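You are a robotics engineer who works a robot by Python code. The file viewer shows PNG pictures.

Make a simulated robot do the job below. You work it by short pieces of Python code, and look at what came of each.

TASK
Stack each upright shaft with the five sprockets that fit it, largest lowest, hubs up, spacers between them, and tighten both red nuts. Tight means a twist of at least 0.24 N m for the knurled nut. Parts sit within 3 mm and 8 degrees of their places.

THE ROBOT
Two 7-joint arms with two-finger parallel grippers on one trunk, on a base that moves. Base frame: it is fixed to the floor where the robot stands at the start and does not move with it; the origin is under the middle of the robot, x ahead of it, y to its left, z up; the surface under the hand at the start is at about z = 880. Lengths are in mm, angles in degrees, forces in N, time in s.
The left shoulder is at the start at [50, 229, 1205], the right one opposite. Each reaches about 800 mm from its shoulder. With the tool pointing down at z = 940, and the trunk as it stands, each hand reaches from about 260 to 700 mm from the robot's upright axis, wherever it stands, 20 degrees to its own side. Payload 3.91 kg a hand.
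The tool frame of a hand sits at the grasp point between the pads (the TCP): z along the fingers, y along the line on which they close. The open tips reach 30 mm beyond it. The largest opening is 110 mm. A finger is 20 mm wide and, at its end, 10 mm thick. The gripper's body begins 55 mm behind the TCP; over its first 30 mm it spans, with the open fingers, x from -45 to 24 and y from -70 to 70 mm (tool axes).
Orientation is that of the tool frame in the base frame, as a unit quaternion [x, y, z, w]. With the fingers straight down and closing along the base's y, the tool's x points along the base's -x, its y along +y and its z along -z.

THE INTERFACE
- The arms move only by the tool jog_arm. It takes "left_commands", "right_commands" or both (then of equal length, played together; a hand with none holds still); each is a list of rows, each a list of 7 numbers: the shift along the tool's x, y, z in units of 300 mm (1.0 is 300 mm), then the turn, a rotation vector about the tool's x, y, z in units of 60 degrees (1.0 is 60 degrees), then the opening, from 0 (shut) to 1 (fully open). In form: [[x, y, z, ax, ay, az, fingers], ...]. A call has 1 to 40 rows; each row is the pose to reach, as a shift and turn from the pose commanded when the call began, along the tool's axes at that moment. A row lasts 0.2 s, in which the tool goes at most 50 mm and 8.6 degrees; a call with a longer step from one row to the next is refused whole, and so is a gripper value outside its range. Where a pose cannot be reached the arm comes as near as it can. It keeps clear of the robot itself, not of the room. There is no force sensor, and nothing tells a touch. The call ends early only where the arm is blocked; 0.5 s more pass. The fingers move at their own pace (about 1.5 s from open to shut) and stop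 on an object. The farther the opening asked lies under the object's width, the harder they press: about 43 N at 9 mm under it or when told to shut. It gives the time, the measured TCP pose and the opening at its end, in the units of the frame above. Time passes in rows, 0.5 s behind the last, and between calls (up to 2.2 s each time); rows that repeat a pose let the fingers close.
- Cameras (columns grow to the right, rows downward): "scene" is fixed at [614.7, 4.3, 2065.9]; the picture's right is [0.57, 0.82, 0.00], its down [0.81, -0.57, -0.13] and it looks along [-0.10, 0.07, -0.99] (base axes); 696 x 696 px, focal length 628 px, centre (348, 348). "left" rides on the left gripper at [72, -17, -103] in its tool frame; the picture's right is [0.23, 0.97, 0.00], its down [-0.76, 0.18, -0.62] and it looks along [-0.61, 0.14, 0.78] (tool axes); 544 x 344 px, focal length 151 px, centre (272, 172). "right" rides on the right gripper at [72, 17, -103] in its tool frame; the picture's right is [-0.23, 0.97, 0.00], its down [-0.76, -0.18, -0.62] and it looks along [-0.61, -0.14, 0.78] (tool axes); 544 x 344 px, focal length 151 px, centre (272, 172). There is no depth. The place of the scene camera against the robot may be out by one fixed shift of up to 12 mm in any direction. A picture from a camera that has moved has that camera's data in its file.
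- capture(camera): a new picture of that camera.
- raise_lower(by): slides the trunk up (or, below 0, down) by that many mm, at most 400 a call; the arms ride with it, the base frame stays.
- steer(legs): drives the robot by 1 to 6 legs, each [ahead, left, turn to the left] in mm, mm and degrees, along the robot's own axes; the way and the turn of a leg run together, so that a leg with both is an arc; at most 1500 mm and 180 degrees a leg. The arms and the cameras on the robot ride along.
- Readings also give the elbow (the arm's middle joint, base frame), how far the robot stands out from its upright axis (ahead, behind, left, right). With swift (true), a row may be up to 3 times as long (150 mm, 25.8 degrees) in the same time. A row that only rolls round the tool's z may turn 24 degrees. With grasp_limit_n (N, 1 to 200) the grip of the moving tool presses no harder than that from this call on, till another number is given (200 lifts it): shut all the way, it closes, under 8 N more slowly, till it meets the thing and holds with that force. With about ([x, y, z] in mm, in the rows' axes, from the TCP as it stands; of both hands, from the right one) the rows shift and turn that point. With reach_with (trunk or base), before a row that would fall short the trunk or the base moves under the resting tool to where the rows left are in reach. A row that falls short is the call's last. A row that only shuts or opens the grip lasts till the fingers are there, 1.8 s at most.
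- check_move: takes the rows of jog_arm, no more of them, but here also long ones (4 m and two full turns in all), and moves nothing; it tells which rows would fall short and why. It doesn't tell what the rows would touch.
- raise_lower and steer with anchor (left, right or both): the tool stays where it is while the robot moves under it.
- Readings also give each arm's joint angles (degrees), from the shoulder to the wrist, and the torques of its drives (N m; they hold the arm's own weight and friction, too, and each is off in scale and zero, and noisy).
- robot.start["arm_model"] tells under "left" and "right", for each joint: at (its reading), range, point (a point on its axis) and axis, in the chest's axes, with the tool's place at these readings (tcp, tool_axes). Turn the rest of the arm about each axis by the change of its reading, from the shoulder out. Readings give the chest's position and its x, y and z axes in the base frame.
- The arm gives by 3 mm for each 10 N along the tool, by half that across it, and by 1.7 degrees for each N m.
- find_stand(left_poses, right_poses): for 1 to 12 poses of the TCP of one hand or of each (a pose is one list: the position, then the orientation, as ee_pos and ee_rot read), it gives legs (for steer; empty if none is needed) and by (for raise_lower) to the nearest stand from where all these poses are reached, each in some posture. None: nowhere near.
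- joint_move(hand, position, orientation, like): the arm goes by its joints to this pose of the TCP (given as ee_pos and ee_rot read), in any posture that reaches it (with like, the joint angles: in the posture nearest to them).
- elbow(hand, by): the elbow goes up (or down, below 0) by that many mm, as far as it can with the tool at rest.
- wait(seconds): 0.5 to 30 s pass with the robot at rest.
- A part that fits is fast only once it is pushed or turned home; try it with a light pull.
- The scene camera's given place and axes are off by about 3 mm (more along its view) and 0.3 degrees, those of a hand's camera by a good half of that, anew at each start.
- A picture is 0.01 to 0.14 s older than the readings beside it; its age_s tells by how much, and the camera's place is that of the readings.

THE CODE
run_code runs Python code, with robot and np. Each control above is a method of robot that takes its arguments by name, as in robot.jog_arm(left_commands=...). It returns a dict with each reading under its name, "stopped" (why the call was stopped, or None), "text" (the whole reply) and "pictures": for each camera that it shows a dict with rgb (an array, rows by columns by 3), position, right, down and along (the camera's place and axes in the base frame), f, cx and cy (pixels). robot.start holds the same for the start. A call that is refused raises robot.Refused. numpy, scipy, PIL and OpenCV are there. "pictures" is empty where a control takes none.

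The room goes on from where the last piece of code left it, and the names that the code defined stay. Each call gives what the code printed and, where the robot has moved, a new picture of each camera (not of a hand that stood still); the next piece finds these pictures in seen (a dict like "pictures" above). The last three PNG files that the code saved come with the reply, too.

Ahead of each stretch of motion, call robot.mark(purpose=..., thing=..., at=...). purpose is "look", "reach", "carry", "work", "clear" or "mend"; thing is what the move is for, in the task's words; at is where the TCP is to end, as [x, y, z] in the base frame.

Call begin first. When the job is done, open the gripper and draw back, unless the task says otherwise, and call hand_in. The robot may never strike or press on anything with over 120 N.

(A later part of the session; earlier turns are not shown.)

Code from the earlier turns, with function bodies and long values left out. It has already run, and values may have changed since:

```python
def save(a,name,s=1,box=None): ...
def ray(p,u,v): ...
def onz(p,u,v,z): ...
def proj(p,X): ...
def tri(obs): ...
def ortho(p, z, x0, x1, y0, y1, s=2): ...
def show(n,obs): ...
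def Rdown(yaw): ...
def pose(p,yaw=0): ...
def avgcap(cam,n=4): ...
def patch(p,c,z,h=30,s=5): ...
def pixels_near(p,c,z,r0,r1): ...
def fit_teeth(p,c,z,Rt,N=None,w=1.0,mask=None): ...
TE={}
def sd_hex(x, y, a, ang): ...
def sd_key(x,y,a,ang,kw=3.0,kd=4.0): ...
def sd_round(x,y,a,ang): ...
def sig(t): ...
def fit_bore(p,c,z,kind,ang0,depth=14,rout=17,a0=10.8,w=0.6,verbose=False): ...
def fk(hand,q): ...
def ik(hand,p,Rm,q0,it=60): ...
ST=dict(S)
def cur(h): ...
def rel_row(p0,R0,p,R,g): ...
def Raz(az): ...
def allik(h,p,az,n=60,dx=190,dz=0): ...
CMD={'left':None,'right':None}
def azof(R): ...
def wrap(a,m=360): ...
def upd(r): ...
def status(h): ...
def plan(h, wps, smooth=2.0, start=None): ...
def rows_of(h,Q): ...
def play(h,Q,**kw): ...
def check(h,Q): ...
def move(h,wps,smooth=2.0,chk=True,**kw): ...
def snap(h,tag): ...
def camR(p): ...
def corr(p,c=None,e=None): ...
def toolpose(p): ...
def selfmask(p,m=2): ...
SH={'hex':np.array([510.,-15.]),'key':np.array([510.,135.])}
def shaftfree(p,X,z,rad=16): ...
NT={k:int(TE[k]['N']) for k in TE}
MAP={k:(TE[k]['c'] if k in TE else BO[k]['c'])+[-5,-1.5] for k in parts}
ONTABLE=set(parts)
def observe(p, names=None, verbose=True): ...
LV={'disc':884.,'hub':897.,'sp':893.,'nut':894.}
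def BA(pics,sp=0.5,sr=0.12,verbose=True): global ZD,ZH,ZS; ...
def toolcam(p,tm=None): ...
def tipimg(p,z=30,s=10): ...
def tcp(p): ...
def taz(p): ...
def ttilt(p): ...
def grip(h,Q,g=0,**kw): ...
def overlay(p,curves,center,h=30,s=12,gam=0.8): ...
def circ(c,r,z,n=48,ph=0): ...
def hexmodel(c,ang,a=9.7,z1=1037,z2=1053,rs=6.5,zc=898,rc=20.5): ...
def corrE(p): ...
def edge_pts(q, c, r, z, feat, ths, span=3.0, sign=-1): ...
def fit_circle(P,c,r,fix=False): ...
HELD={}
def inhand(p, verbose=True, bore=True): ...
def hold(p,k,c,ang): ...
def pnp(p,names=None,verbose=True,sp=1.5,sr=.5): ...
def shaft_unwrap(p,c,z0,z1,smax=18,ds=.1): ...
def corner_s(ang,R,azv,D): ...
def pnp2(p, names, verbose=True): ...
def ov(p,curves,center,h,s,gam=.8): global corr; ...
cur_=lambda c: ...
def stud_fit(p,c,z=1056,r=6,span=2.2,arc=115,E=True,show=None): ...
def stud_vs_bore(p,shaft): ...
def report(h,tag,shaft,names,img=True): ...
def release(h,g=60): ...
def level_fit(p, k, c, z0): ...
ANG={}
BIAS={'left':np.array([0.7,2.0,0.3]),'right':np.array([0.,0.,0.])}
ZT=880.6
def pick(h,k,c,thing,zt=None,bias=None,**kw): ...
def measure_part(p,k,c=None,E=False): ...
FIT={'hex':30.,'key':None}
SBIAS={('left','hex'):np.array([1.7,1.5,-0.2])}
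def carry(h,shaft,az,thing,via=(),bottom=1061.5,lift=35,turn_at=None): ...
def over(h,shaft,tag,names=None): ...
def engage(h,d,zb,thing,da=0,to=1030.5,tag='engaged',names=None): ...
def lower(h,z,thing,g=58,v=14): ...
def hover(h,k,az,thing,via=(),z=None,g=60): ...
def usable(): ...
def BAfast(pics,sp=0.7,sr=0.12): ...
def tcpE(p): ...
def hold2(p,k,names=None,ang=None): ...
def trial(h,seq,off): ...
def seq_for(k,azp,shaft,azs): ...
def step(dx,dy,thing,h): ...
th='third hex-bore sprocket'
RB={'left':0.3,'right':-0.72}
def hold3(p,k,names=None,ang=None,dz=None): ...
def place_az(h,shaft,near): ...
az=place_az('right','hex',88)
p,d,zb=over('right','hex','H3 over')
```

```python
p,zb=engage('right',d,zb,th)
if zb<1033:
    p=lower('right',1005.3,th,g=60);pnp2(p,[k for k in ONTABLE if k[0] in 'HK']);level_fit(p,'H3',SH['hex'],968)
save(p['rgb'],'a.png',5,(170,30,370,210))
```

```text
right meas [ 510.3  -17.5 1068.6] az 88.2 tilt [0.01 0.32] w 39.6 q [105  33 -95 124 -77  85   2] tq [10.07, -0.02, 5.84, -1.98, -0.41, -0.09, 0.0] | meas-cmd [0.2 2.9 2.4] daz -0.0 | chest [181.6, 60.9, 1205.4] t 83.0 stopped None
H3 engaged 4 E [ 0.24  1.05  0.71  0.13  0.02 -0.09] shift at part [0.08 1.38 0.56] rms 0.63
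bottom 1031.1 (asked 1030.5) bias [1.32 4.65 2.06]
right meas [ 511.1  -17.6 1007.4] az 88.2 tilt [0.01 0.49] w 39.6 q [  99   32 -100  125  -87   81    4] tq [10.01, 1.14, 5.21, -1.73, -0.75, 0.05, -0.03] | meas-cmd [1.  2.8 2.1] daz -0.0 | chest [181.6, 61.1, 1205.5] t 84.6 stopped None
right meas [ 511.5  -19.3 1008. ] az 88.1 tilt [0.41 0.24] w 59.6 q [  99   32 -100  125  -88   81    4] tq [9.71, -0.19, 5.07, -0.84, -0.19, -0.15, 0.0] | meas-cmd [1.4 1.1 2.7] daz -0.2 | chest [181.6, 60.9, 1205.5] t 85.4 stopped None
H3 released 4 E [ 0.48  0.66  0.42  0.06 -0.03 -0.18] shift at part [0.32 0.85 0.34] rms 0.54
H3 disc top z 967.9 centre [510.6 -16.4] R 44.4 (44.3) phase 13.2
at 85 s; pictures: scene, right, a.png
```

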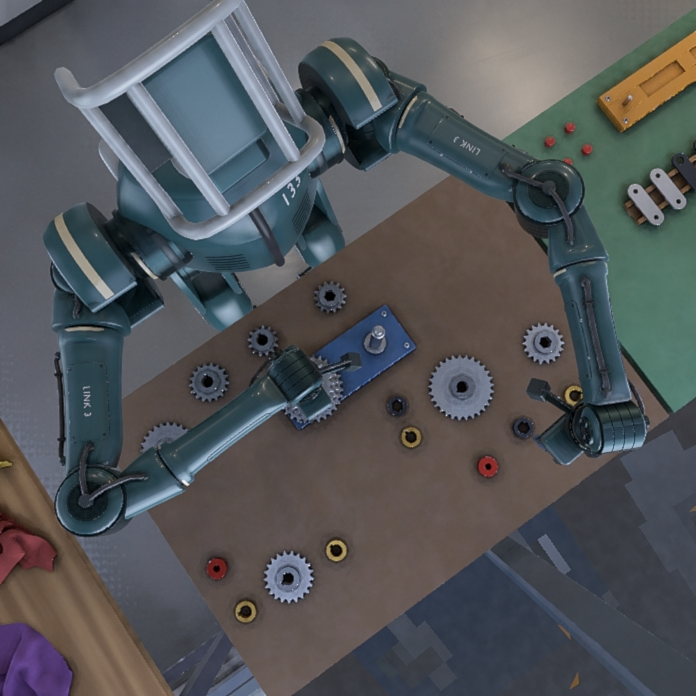

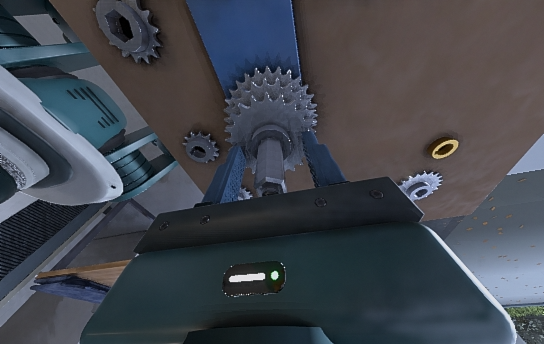

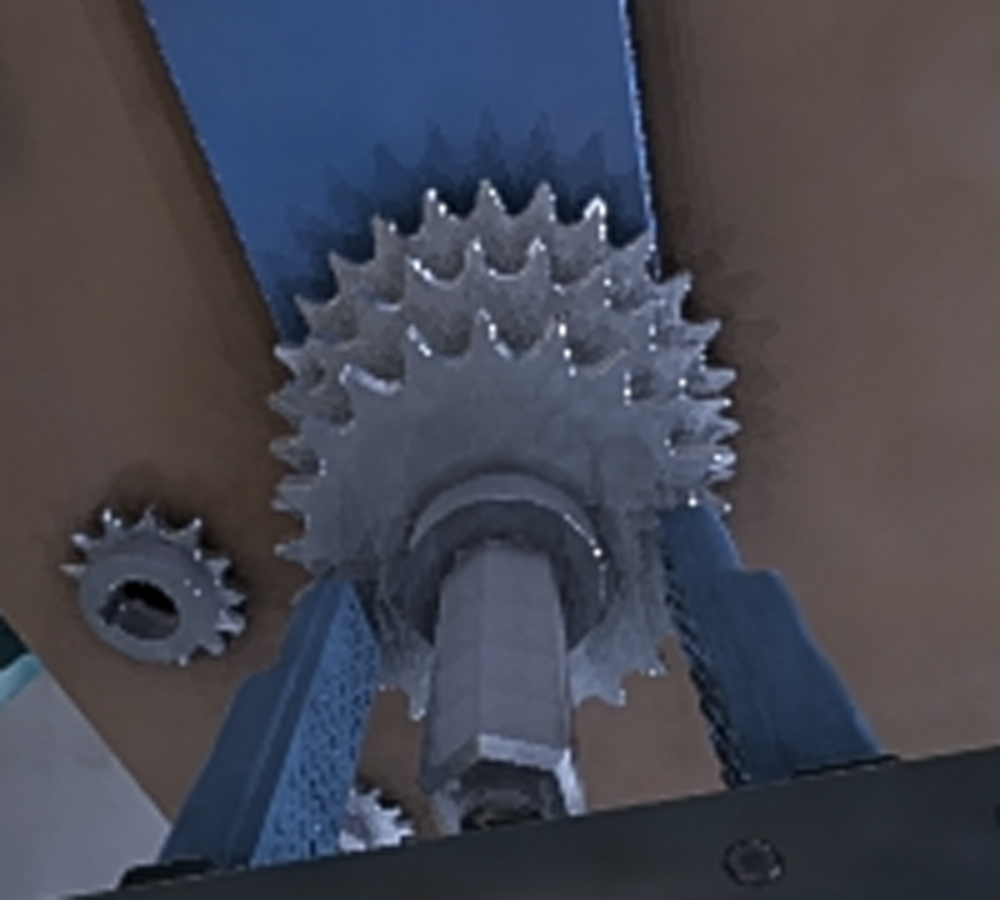

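```python
BIAS['right']=np.array([1.4,3.0,1.6])
p,c,a=hover('right','b3',28,'keyed spacer',via=[dict(z=1100),dict(p=(590,-55,1096),az=70)],g=58)
import shutil;shutil.copy('a.png','b.png')
BIAS['left']=np.array([1.0,2.0,0.0])
p,c,a=hover('left','d2',185,'hex spacer',g=58)
```

```text
right meas [ 777.8 -142.3  946.6] az 27.9 tilt [0.22 0.06] w 58.2 q [  89   26 -103   60  -84   78    5] tq [13.97, 1.17, 4.35, -1.53, -0.25, -0.24, 0.08] | meas-cmd [-0.5  3.7  1.6] daz -0.1 | chest [182.9, 60.7, 1203.0] t 88.7 stopped None
TCP-cmd [0.48 4.3  2.01] az 27.79
b3 centre [ 779.27 -143.38] -map [-0.45 -0.4 ] ang 195.4 (map 197.1, bore 195.4) bore c [ 779.27 -143.38] a 10.97 
left meas [796.1 267.4 944.5] az -174.8 tilt [0.23 0.01] w 58.2 q [  90   22 -108   50  102  -77   33] tq [16.98, -0.82, 3.69, -1.12, 0.02, -0.16, -0.1] | meas-cmd [-0.8  0.7 -0.5] daz 0.2 | chest [182.6, 61.2, 1202.5] t 90.6 stopped None
TCP-cmd [1.39 2.45 0.33] az -174.97
d2 centre [798.17 268.63] -map [ 0.27 -0.05] ang 73.7 (map 75.5, bore 73.7) bore c [798.17 268.63] a 10.25
at 91 s; pictures: scene, right, left, b.png, a.png
```

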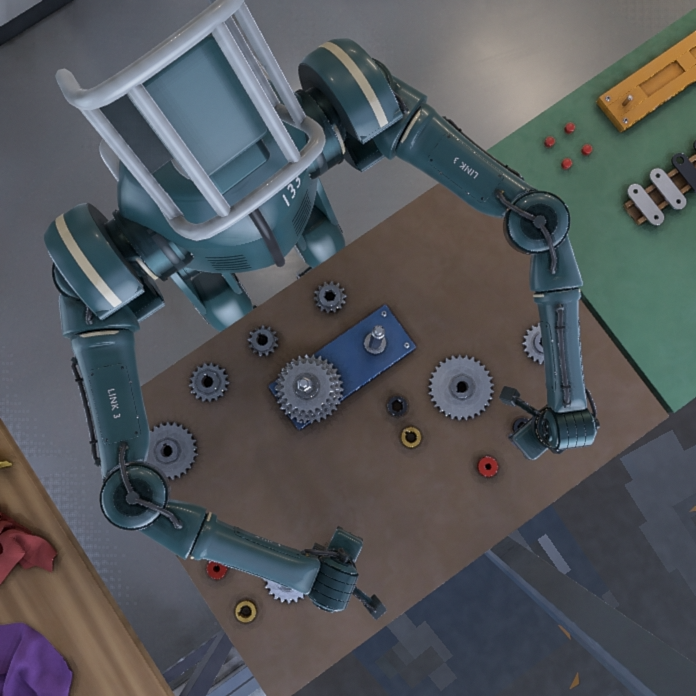

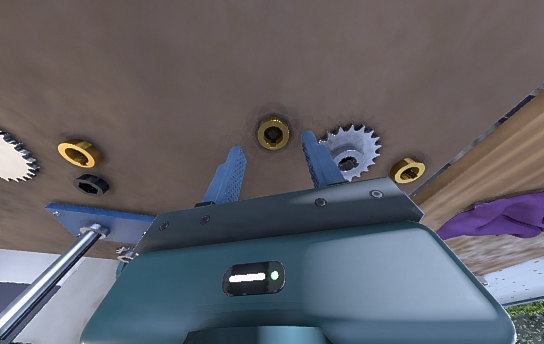

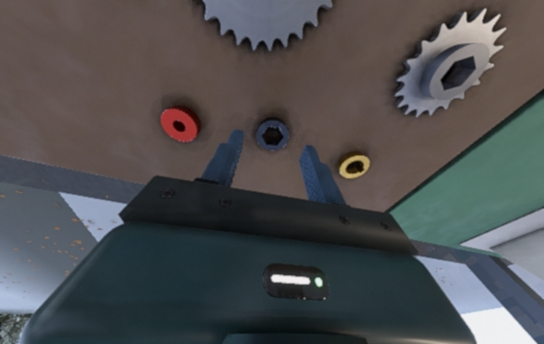

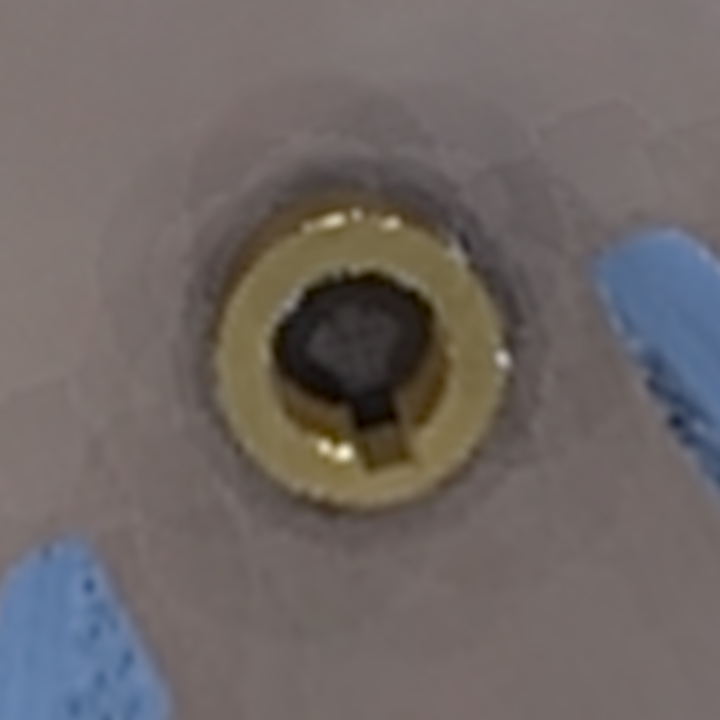

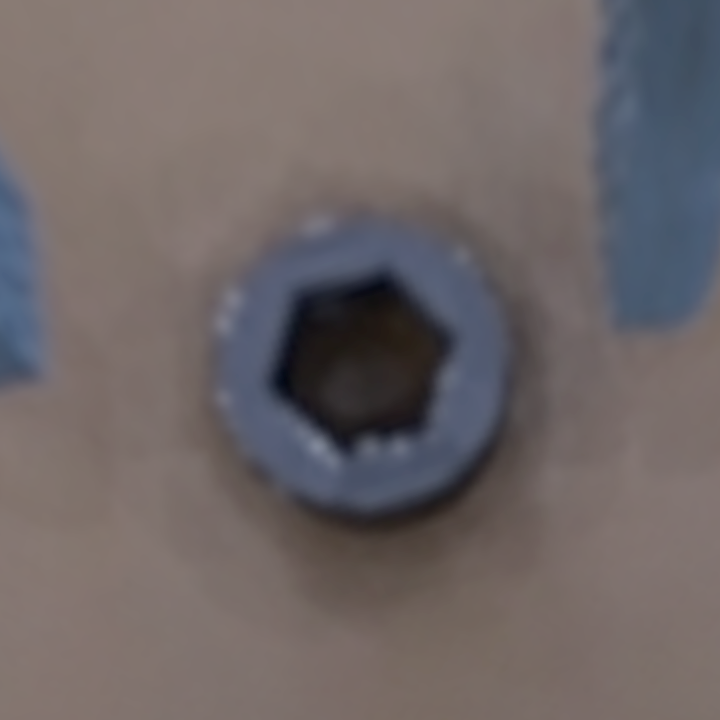

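```python
th='hex spacer'
a_h=a
p=pick('left','d2',(MAP['d2']+c)/2,th,bias=np.array([1.2,2.2,0.1]))
hold3(p,'d2',['H4','n1','b1','K1']);HELD['left']['ang']=np.mean([HELD['left']['ang'],a_h,ANG['d2']]);print(HELD['left']['ang'])
assert 33<ST['left_gripper_width']<36
SBIAS['left','hex']=np.array([1.5,1.7,0.2])
az=place_az('left','hex',199);print(az)
r=carry('left','hex',az,th,via=[(650,120)])
p,d,zb=over('left','hex','d2 over')
```

```text
left meas [796.7 266.6 911.8] az -175.0 tilt [0.23 0.01] w 34.8 q [  87   20 -109   48  101  -73   32] tq [17.38, 0.23, 3.41, -0.69, -0.03, -0.01, 0.02] | meas-cmd [-0.1  0.1 -0.9] daz 0.0 | chest [182.2, 60.8, 1205.2] t 92.3 stopped None
TCP [798.37 269.69 909.93] -cmd [ 1.54  3.24 -2.77] az -174.92
d2 gripped 4 E [-0.78 -1.34  0.85 -0.06 -0.   -0.19] shift at part [-0.69 -1.7   0.83] rms 0.73
z estimates [910.8 911.8]
d2 centre [798.33 268.2 ] -map [ 0.43 -0.48] ang 75.1 (map 75.5, bore 75.1) bore c [798.33 268.2 ] a 10.23 
held d2 off [-0.57  0.09 28.  ] z0 911.11 bias [ 0.84  1.56 -1.59] daz 0.08
74.75721661681534
200.24278338318464
left meas [ 507.7  -17.8 1089.9] az -159.7 tilt [-0.04  0.23] w 34.8 q [116   1 -99 101 114 -78 115] tq [11.41, 3.03, 4.5, -2.0, -0.04, -0.07, -0.09] | meas-cmd [-1.   0.6 -1.9] daz 0.0 | chest [183.7, 62.0, 1204.5] t 95.8 stopped None
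d2 over 5 E [-0.03  0.17 -0.22  0.06 -0.05  0.06] shift at part [ 0.04  0.37 -0.12] rms 0.60
TCP [ 509.07  -16.58 1089.89] az -159.70 tilt [-0.01  0.22] {'pred': [509.57, -16.2], 'pang': 89.98, 'bore': [510.14, -15.78], 'bang': 90.7, 'a': 10.69, 'bottom': 1059.47}
bias [ 0.41  2.17 -2.03] err [ 1.09 -0.58] bottom 1059.4 cmd [ 508.7   -18.38 1091.81] 200.2
at 96 s; pictures: scene, left, a.png
```

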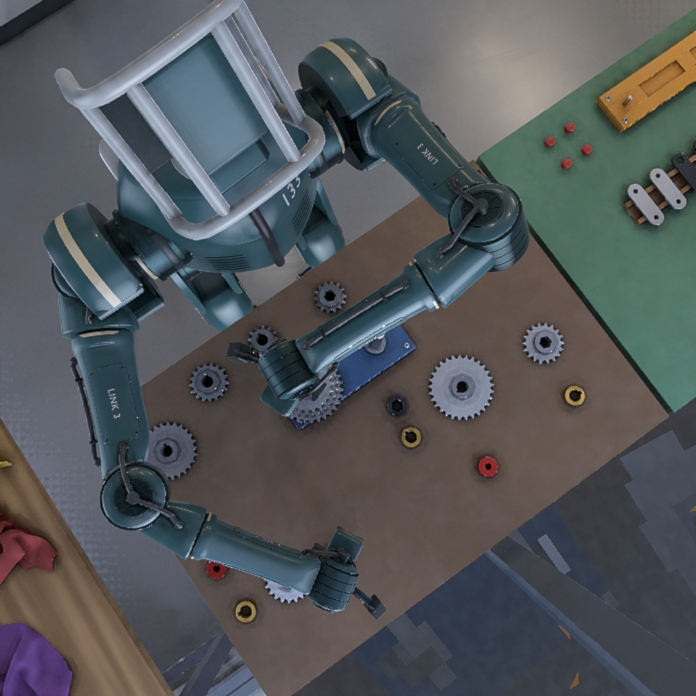

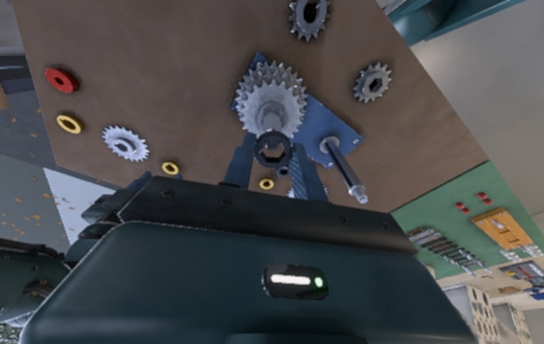

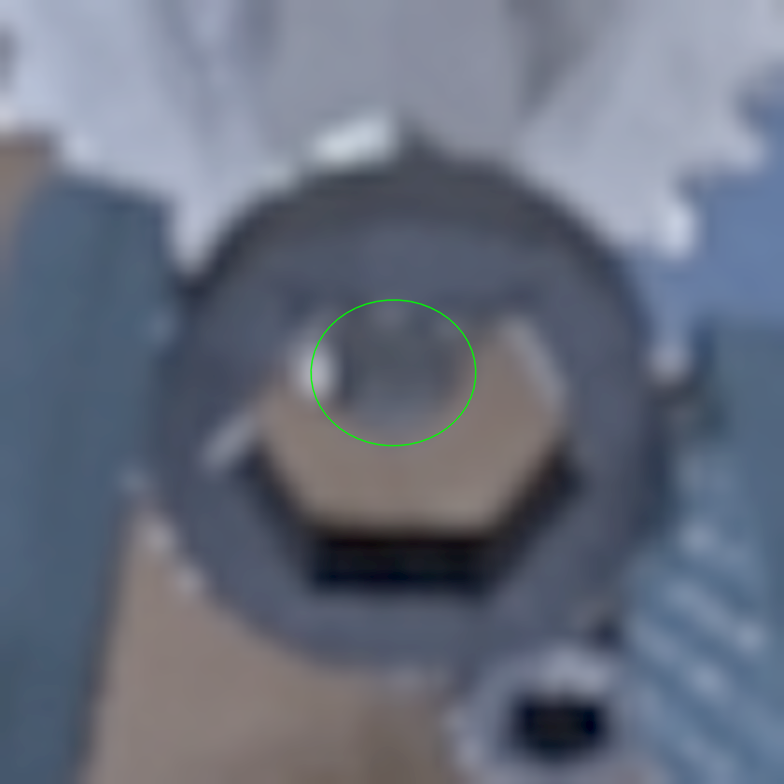

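```python
def seat(h,zb,zseat,thing,g=58):
    H=HELD[h];tcp_true=zb+H['z0']-ZT
    dz=max(zseat+0.4-zb,1006.8-tcp_true)
    return lower(h,CMD[h][0][2]+dz,thing,g=g,v=12)
p,zb=engage('left',np.array([0.9,-0.7]),zb,th)
if zb<1033:
    p=seat('left',zb,980.7,th);pnp2(p,[k for k in ONTABLE if k[0] in 'HK'])
c=SH['hex']
save(ov(p,[(circ(c,18,z),col) for z,col in [(980.6,(0,255,0)),(992.6,(255,255,0))]],np.r_[c,985],36,12,.7),'a.png')
```

```text
left meas [ 509.   -17.8 1059.9] az -159.6 tilt [-0.06  0.34] w 34.8 q [ 113    0 -102  101  111  -75  116] tq [11.64, 2.03, 4.75, -2.14, -0.08, 0.44, -0.12] | meas-cmd [-0.6  1.3 -3.1] daz 0.2 | chest [183.7, 62.4, 1204.5] t 97.7 stopped None
d2 engaged 4 E [ 0.24 -0.29 -0.24 -0.1  -0.01  0.  ] shift at part [ 0.27 -0.52 -0.3 ] rms 0.53
bottom 1029.5 (asked 1030.5) bias [ 0.82  2.75 -3.07]
left meas [ 509.4  -18.2 1012.5] az -159.7 tilt [-0.04  0.23] w 34.8 q [ 109   -1 -107  102  106  -70  118] tq [11.91, 2.12, 4.59, -1.28, -0.02, 0.07, -0.02] | meas-cmd [-0.2  0.9 -2.1] daz 0.0 | chest [182.7, 60.9, 1206.5] t 99.2 stopped None
left meas [ 509.3  -18.2 1012.5] az -159.7 tilt [-0.04  0.23] w 57.7 q [ 109   -1 -107  102  106  -70  118] tq [11.88, 2.52, 4.36, -1.26, -0.03, -0.03, -0.04] | meas-cmd [-0.3  0.9 -2.1] daz 0.0 | chest [182.6, 60.9, 1206.5] t 100.0 stopped None
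d2 released 2 E [ 0.36  0.16  0.06  0.01 -0.01 -0.05] shift at part [0.43 0.12 0.08] rms 0.57
at 100 s; pictures: scene, left, a.png
```

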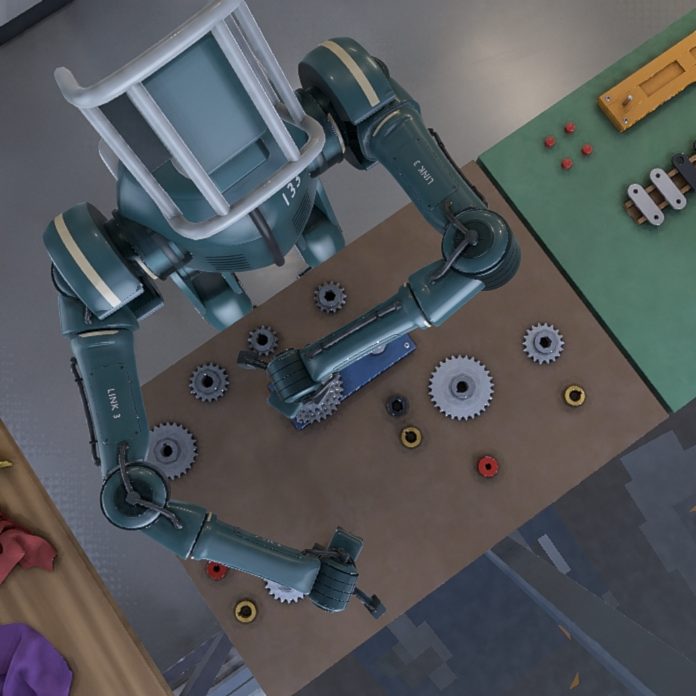

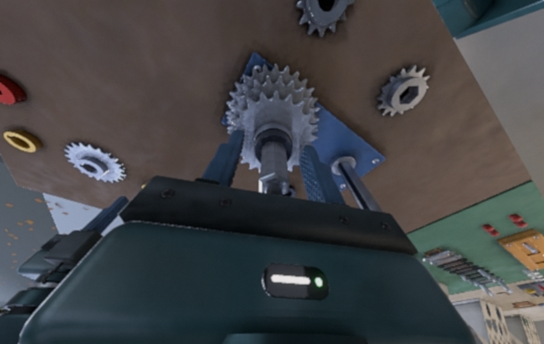

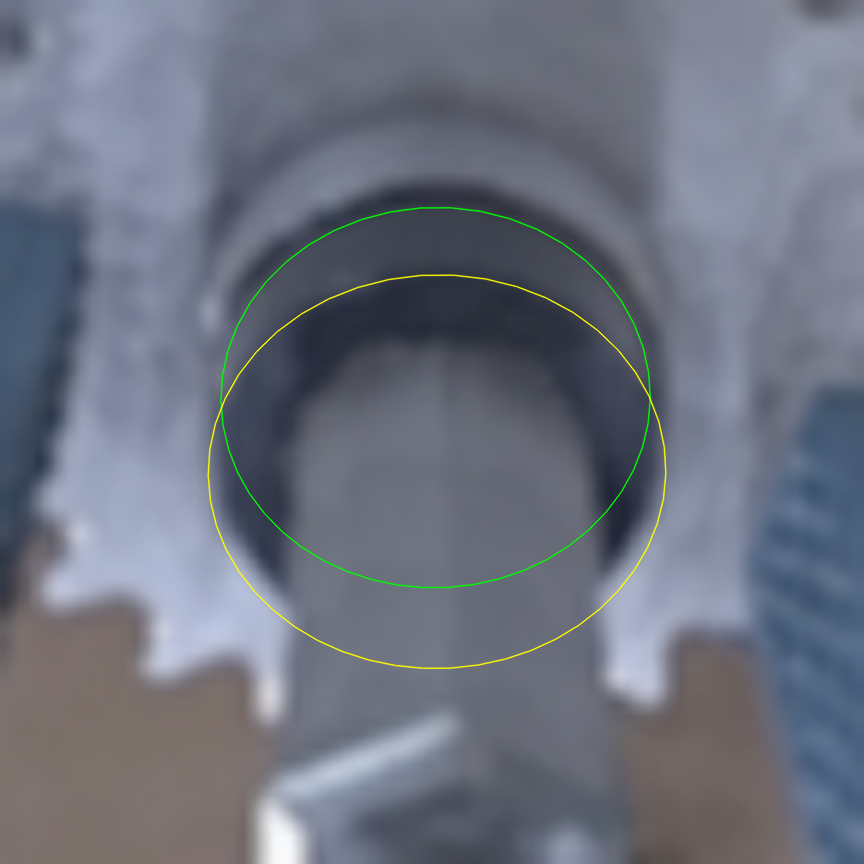

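```python
BIAS['left']=np.array([1.0,2.0,-1.3])
th='fourth hex-bore sprocket'
p,c,a=hover('left','H4',200,th,via=[dict(z=1104),dict(p=(598,185,1100))],g=62)
```

```text
left meas [693.8 395.9 951.8] az -159.9 tilt [0.19 0.27] w 61.6 q [ 100   52 -116   85   98  -72   51] tq [13.44, -2.04, 4.56, -0.52, -0.08, 0.01, 0.04] | meas-cmd [1.4 0.9 1.8] daz 0.1 | chest [181.3, 61.5, 1201.9] t 103.9 stopped None
TCP-cmd [0.46 2.56 1.28] az -159.72
H4 centre [692.56 396.84] -map [-0.79 -0.16] ang 95.8 (map 95.8, bore 95.4) bore c [692.34 396.78] a 10.32 R 36.42
at 104 s; pictures: scene, left, a.png
```

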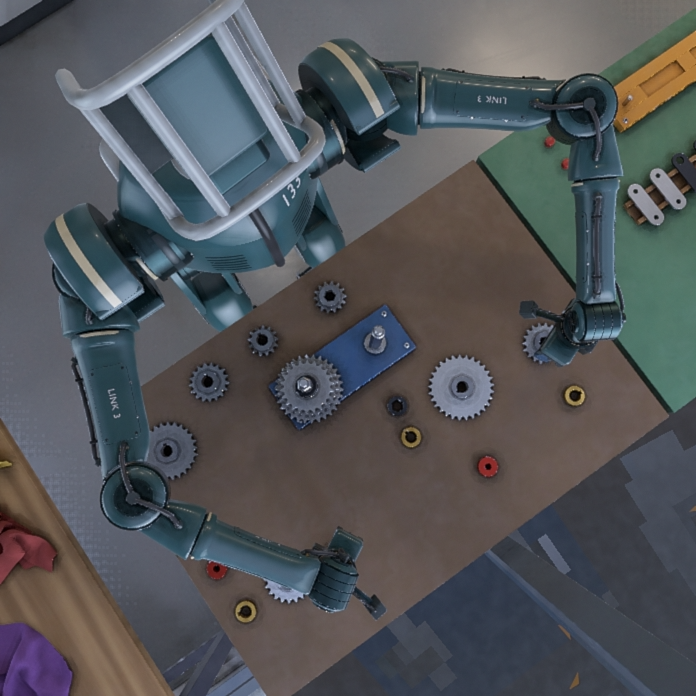

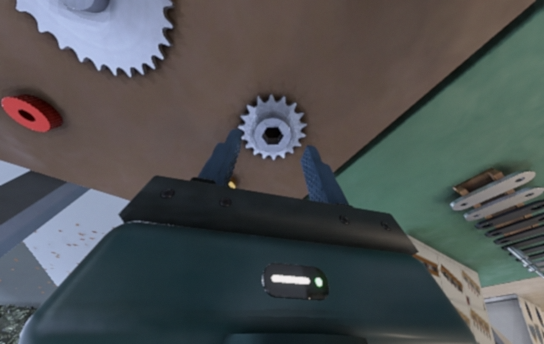

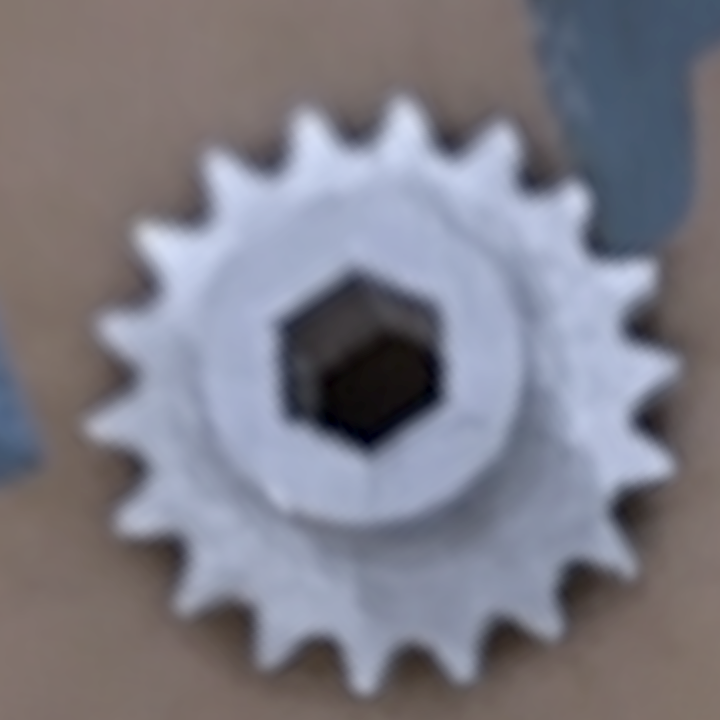

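```python
p=pick('left','H4',MAP['H4'],th,bias=np.array([1.2,2.4,0.3]))
assert 38<ST['left_gripper_width']<41
hold3(p,'H4',['H4','n1','b1','K1'])
SBIAS['left','hex']=np.array([0.8,2.3,-1.2])
az=place_az('left','hex',194);print(az)
r=carry('left','hex',az,th,via=[(605,200)])
p,d,zb=over('left','hex','H4 over')
```

```text
left meas [691.3 396.6 917.5] az -159.9 tilt [0.21 0.15] w 39.2 q [  96   52 -116   84   96  -69   51] tq [13.46, -1.46, 4.65, -0.79, 0.06, -0.07, -0.08] | meas-cmd [-0.9  2.  -0.2] daz 0.1 | chest [181.1, 61.6, 1201.9] t 106.0 stopped None
TCP [691.81 398.1  917.67] -cmd [-0.34  3.5  -0.01] az -159.83
H4 gripped 2 E [ 0.84 -1.03  0.23 -0.06 -0.04 -0.06] shift at part [ 0.98 -1.24  0.23] rms 0.54
z estimates [917.9 917.5 916.7]
H4 centre [693.12 396.82] -map [-0.23 -0.18] ang 95.8 (map 95.8, bore 97.0) bore c [692.93 396.86] a 10.38 R 36.62
held H4 off [-0.18 -0.19 28.  ] z0 917.34 bias [ 0.62  2.28 -0.34] daz 0.17
194.18405282647842
left meas [ 511.3  -19.7 1096.8] az -166.0 tilt [-0.01  0.11] w 39.2 q [115   1 -98 100 114 -79 108] tq [12.31, 3.6, 4.8, -1.84, -0.09, 0.08, -0.01] | meas-cmd [ 1.6 -1.1 -2.6] daz -0.2 | chest [183.0, 61.4, 1204.8] t 109.6 stopped None
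H4 over 4 E [ 0.66 -0.18 -1.43 -0.01 -0.01 -0.03] shift at part [ 0.7  -0.24 -1.42] rms 0.51
TCP [ 511.2   -17.5  1098.08] az -165.91 tilt [0.01 0.04] {'pred': [511.43, -17.62], 'pang': 89.73, 'teeth': [512.29, -17.08], 'tang': 89.48, 'R': 35.23, 'bore': [511.27, -17.65], 'bang': 91.23, 'a': 10.62, 'bottom': 1061.42}
bias [ 2.22  0.82 -2.78] err [-2.29  0.92] bottom 1060.0 cmd [ 509.67  -18.56 1099.44] 194.2
at 110 s; pictures: scene, left, a.png
```

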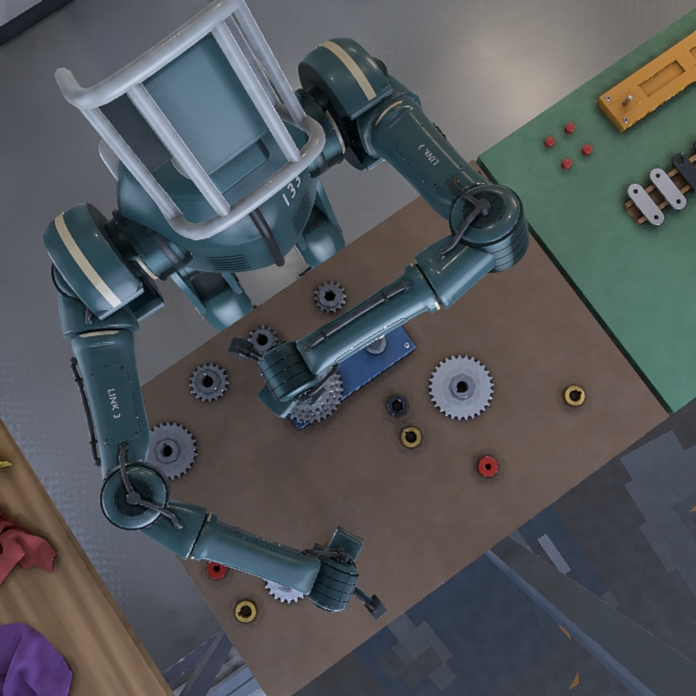

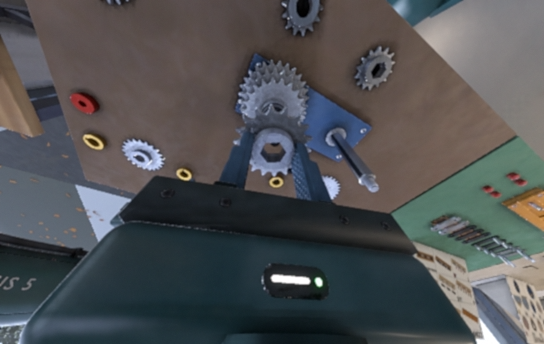

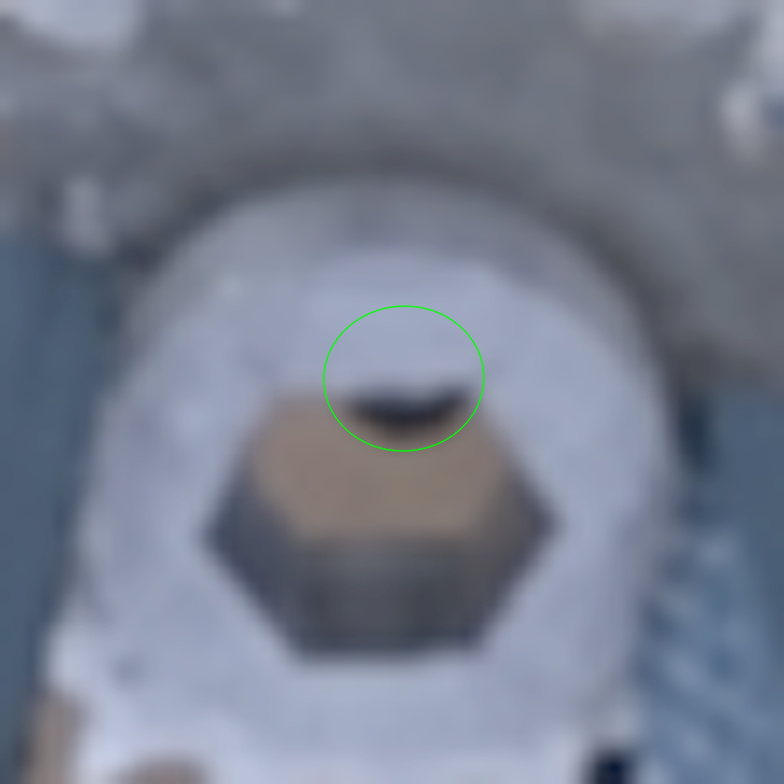

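```python
def over(h,shaft,tag,names=None):
    p=snap(h,tag);dP=pnp2(p,names or [k for k in ONTABLE if k[0] in 'HK']) ;o=inhand(p)
    T,_=tcp(p);d=SH[shaft]-o['pred']-dP[:2]
    print('bias',np.round(T+dP-CMD[h][0],2),'err',np.round(d,2),'err by bore',np.round(SH[shaft]-o['bore']-dP[:2],2),'bottom %.1f'%(o['bottom']+dP[2]),'cmd',np.round(CMD[h][0],2),round(CMD[h][1],1))
    save(ov(p,[(circ(SH[shaft],6,1056.5),(0,255,0))],np.r_[SH[shaft],1060],28,14,.6),'a.png')
    return p,d,o['bottom']+dP[2]
p,zb=engage('left',np.array([-1.25,1.35]),zb,th)
if zb<1033:
    p=seat('left',zb,992.8,th,g=58);pnp2(p,[k for k in ONTABLE if k[0] in 'HK']);level_fit(p,'H4',SH['hex'],998)
save(p['rgb'],'a.png',5,(170,30,370,210))
```

```text
left meas [ 508.8  -17.5 1067.3] az -166.0 tilt [ 0.24 -0.09] w 39.2 q [ 114    1 -101  102  111  -76  110] tq [12.04, 2.22, 4.45, -1.32, 0.27, -0.51, -0.04] | meas-cmd [ 0.4 -0.3 -2.6] daz -0.2 | chest [182.9, 60.7, 1205.8] t 111.3 stopped None
H4 engaged 4 E [ 0.23  0.04  0.07  0.   -0.04 -0.05] shift at part [ 0.34 -0.01  0.12] rms 0.26
bottom 1031.1 (asked 1030.5) bias [ 1.32  1.69 -2.16]
left meas [ 508.6  -17.4 1029.8] az -166.0 tilt [0. 0.] w 39.2 q [ 110    0 -105  102  107  -72  111] tq [13.06, 2.33, 4.62, -1.39, -0.02, -0.29, 0.01] | meas-cmd [ 0.2 -0.2 -2.2] daz -0.2 | chest [182.8, 60.8, 1205.8] t 112.6 stopped None
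left meas [ 508.6  -17.4 1029.8] az -166.0 tilt [0. 0.] w 58.1 q [ 110    0 -105  102  107  -72  111] tq [11.86, 1.82, 4.41, -1.39, -0.01, -0.02, -0.03] | meas-cmd [ 0.2 -0.2 -2.2] daz -0.2 | chest [182.6, 60.9, 1205.8] t 113.4 stopped None
H4 released 2 E [ 0.28  0.11  0.07  0.   -0.02 -0.04] shift at part [0.34 0.08 0.09] rms 0.38
H4 disc top z 998.1 centre [510.7 -16.5] R 36.8 (36.1) phase 9.5
at 113 s; pictures: scene, left, a.png
```

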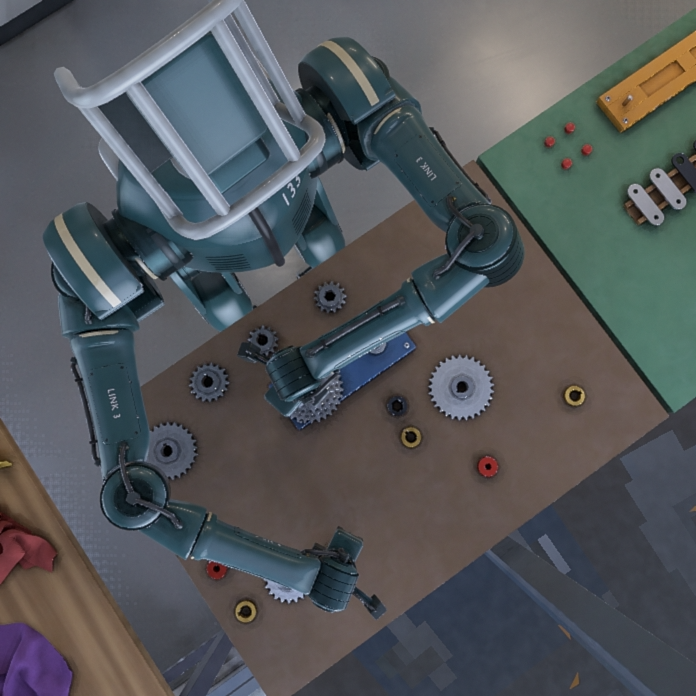

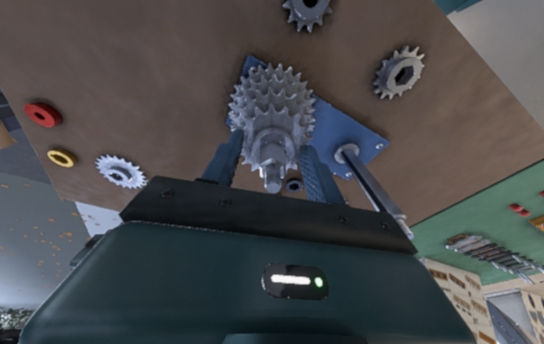

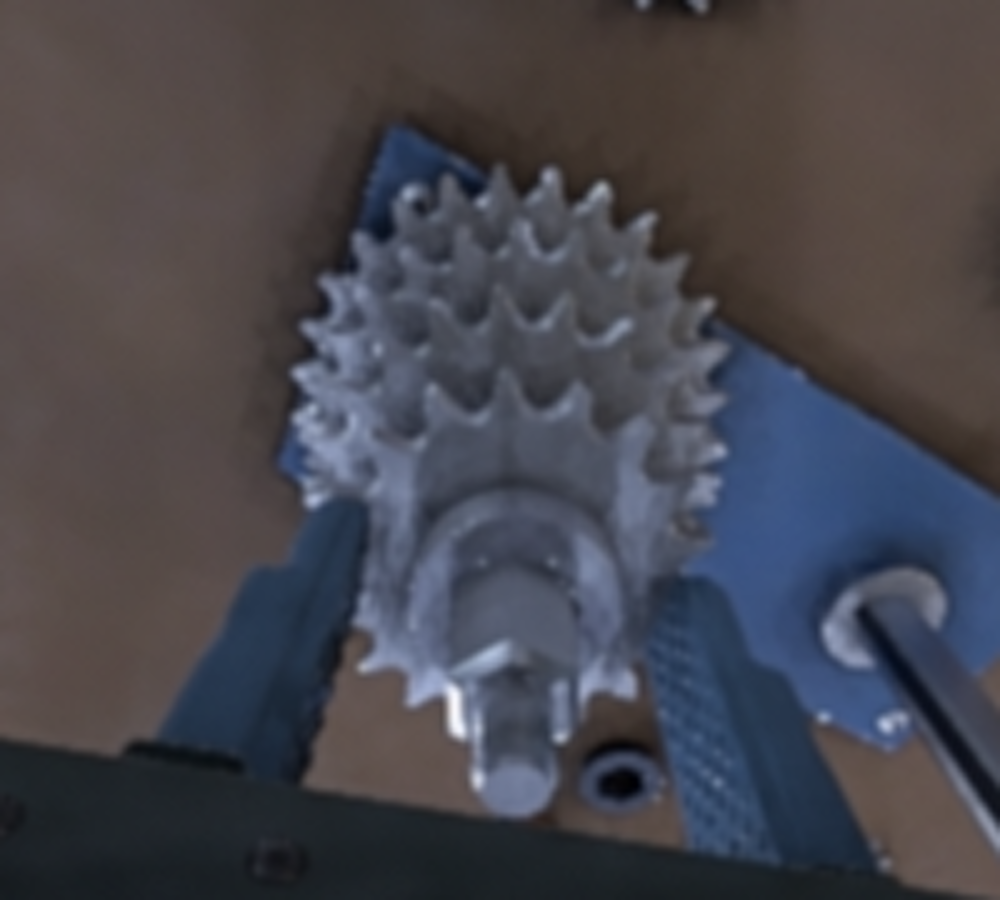

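```python
BIAS['left']=np.array([1.0,2.0,-0.8])
th='hex spacer'
p,c,a=hover('left','d3',120,th,via=[dict(z=1100),dict(p=(565,38,1098),az=165),dict(p=(622,92,1055),az=130)],g=56)
```

```text
left meas [630.3  99.  942.8] az 120.0 tilt [-0.04  0.16] w 55.7 q [  93   19 -107   94   92  -74   14] tq [14.87, 0.25, 4.72, -0.14, 0.0, -0.06, 0.01] | meas-cmd [ 0.8  0.3 -2.2] daz -0.0 | chest [182.5, 61.0, 1205.6] t 117.1 stopped None
TCP-cmd [ 3.07  2.04 -0.09] az 120.06
d3 centre [633.68 100.76] -map [3.23 0.05] ang 61.0 (map 60.9, bore 61.0) bore c [633.68 100.76] a 10.31
at 117 s; pictures: scene, left, a.png
```

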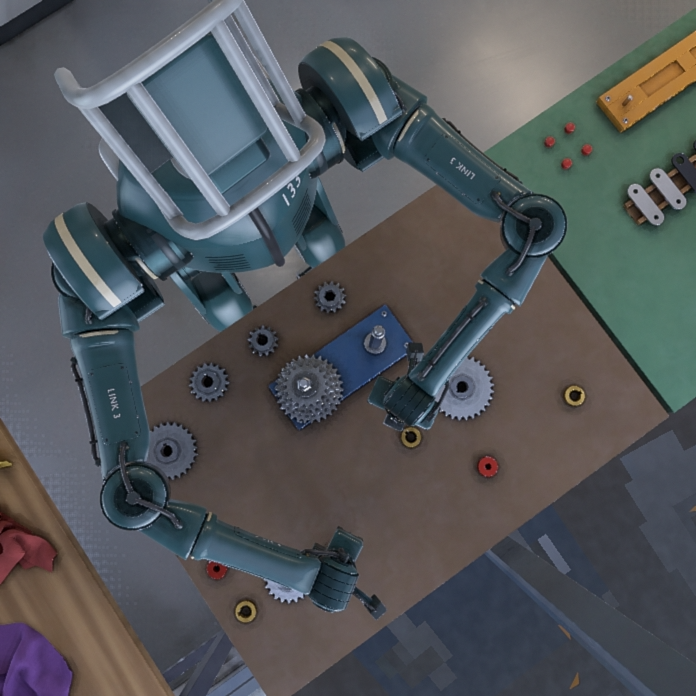

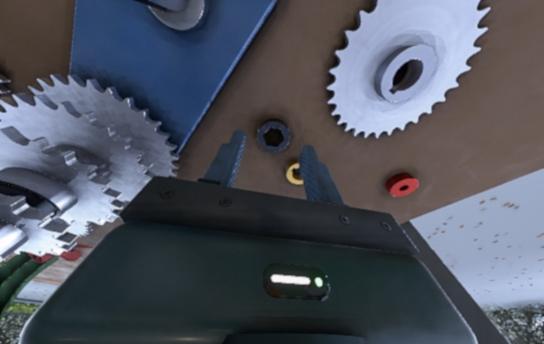

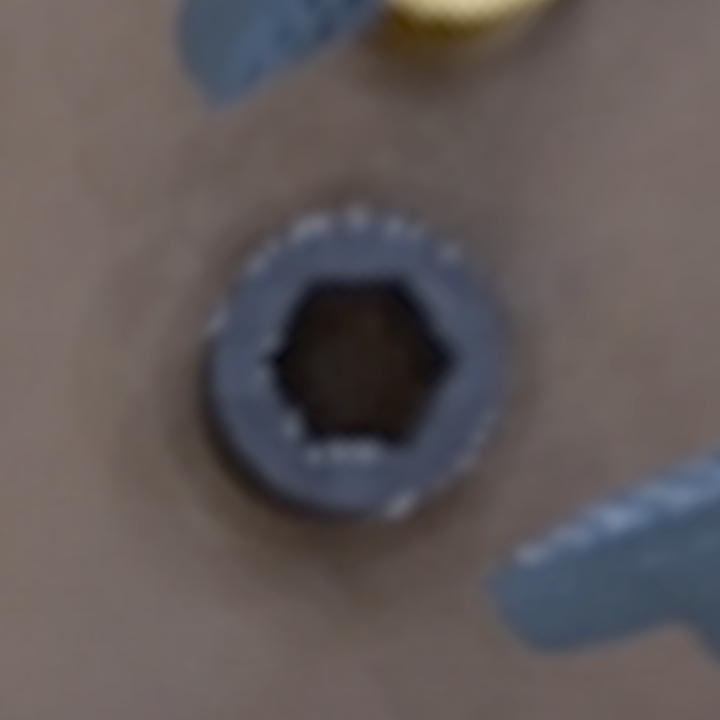

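```python
def hover_bias(p,k,names):
    h=p['hand']
    try: pnp2(p,names)
    except Exception as e: print('no pnp')
    c,a=measure_part(p,k,E=True);T,R=tcpE(p);b=T-CMD[h][0];b[:2]+=MAP[k]-c
    b[2]=(2*b[2]+p['ee'][0][2]-(0 if h=='left' else .5)-CMD[h][0][2])/3
    print('bias',np.round(b,2));return b,a
b,a_h=hover_bias(p,'d3',['K1','n1','b2'])
p=pick('left','d3',MAP['d3'],th,bias=b)
assert 33<ST['left_gripper_width']<36
hold3(p,'d3',['K1','n1','b2']);HELD['left']['ang']=np.mean([HELD['left']['ang'],a_h,ANG['d3']]);print(HELD['left']['ang'])
SBIAS['left','hex']=np.array([0.9,1.6,-2.0])
az=place_az('left','hex',149);print(az)
r=carry('left','hex',az,th,via=[(612,84)],lift=60)
p,d,zb=over('left','hex','d3 over')
```

```text
d3 hover 2 E [-1.52 -0.74 -1.24 -0.06  0.29  0.01] shift at part [-2.18 -0.88 -1.44] rms 0.90
d3 centre [630.89 100.34] -map [ 0.44 -0.37] ang 61.1 (map 60.9, bore 61.1) bore c [630.89 100.34] a 10.20 
bias [ 0.6   1.56 -1.76]
left meas [629.5  99.5 913.5] az 120.0 tilt [-0.04  0.16] w 34.5 q [  90   18 -108   92   89  -72   14] tq [14.33, 0.36, 4.62, 0.12, -0.05, -0.02, -0.01] | meas-cmd [-0.4  0.3 -1.1] daz -0.0 | chest [182.6, 61.0, 1205.6] t 119.0 stopped None
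TCP [632.16  99.52 914.55] -cmd [ 2.3   0.36 -0.01] az 119.99
d3 gripped 2 E [-1.09  0.03 -0.53  0.    0.17  0.05] shift at part [-1.43  0.08 -0.69] rms 0.55
z estimates [913.9 913.5]
d3 centre [630.54 100.42] -map [ 0.08 -0.29] ang 59.9 (map 60.9, bore 59.9) bore c [630.54 100.42] a 10.29 
held d3 off [ 0.73  0.25 28.  ] z0 913.74 bias [ 0.96  0.44 -0.82] daz -0.01
60.62609220779774
149.37390779220226
left meas [ 508.3  -19.7 1094.8] az 149.6 tilt [0.09 0.33] w 34.5 q [112   1 -95 100 111 -82  66] tq [11.66, 3.21, 4.62, -1.54, -0.03, -0.03, -0.11] | meas-cmd [-2.  -1.1 -1.8] daz 0.2 | chest [183.1, 60.7, 1205.4] t 121.9 stopped None
d3 over 7 E [-0.48 -0.71  1.43 -0.   -0.05 -0.11] shift at part [-0.41 -0.86  1.49] rms 0.64
TCP [ 511.32  -17.67 1093.53] az 149.67 tilt [-0.03  0.19] {'pred': [510.79, -16.99], 'pang': 90.31, 'bore': [510.39, -17.32], 'bang': 89.47, 'a': 11.49, 'bottom': 1060.47}
bias [ 0.6   0.06 -1.62] err [0.31 1.45] err by bore [0.72 1.78] bottom 1062.0 cmd [ 510.31  -18.59 1096.64] 149.4
at 122 s; pictures: scene, left, a.png
```

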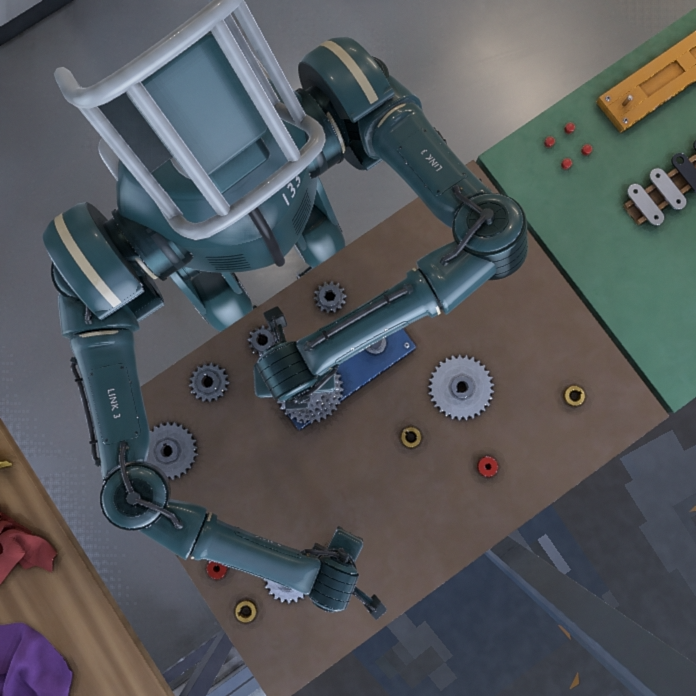

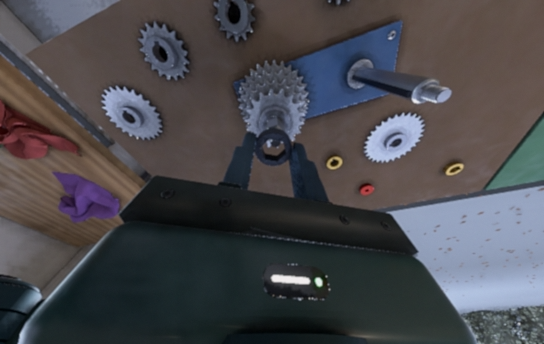

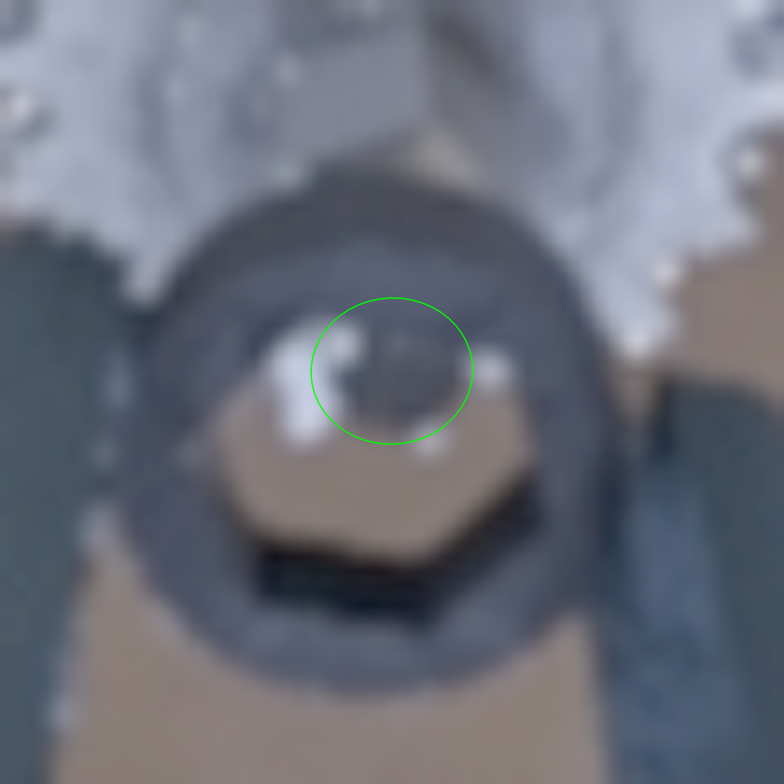

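```python
p,zb=engage('left',np.array([0.4,1.45]),zb,th)
if zb<1033:
    p=seat('left',zb,1010.7,th,g=58);pnp2(p,[k for k in ONTABLE if k[0] in 'HK'])
c=SH['hex']
save(ov(p,[(circ(c,18,z),col) for z,col in [(1010.6,(0,255,0)),(1022.6,(255,255,0))]],np.r_[c,1015],36,12,.7),'a.png')
m=MAP['H5']
Q=plan('left',[dict(z=1102),dict(p=(470,35,1100),az=128),dict(p=(400,105,1030),az=103),dict(p=(m[0]-.7,m[1]-1.2,978),az=100),dict(z=950,v=22),dict(z=917)])
print(check('left',Q))
```

```text
left meas [ 509.7  -18.2 1063.8] az 149.5 tilt [0.09 0.33] w 34.5 q [109   1 -98 101 107 -80  66] tq [11.76, 2.68, 4.67, -1.26, -0.07, 0.14, 0.02] | meas-cmd [-1.  -1.1 -1.4] daz 0.1 | chest [183.1, 60.7, 1205.4] t 123.5 stopped None
d3 engaged 6 E [-0.42  0.53  0.14  0.   -0.05 -0.01] shift at part [-0.3   0.52  0.21] rms 0.53
bottom 1030.7 (asked 1030.5) bias [ 0.85  0.2  -1.39]
left meas [ 509.9  -18.8 1044.7] az 149.5 tilt [0.09 0.33] w 34.5 q [ 108    1 -100  102  106  -77   67] tq [12.26, 2.04, 4.74, -1.19, -0.04, 0.0, -0.02] | meas-cmd [-0.8 -1.7 -0.8] daz 0.1 | chest [183.9, 60.8, 1204.6] t 124.5 stopped None
left meas [ 509.9  -18.8 1044.7] az 149.5 tilt [0.09 0.33] w 57.7 q [ 108    1 -100  102  106  -77   67] tq [11.95, 2.17, 4.57, -1.3, -0.01, -0.04, -0.04] | meas-cmd [-0.8 -1.7 -0.8] daz 0.1 | chest [183.8, 60.8, 1204.6] t 125.2 stopped None
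d3 released 6 E [-0.82  0.02 -0.29  0.01  0.04  0.04] shift at part [-0.89  0.09 -0.34] rms 0.61
every row is in reach
at 125 s; pictures: scene, left, a.png
```

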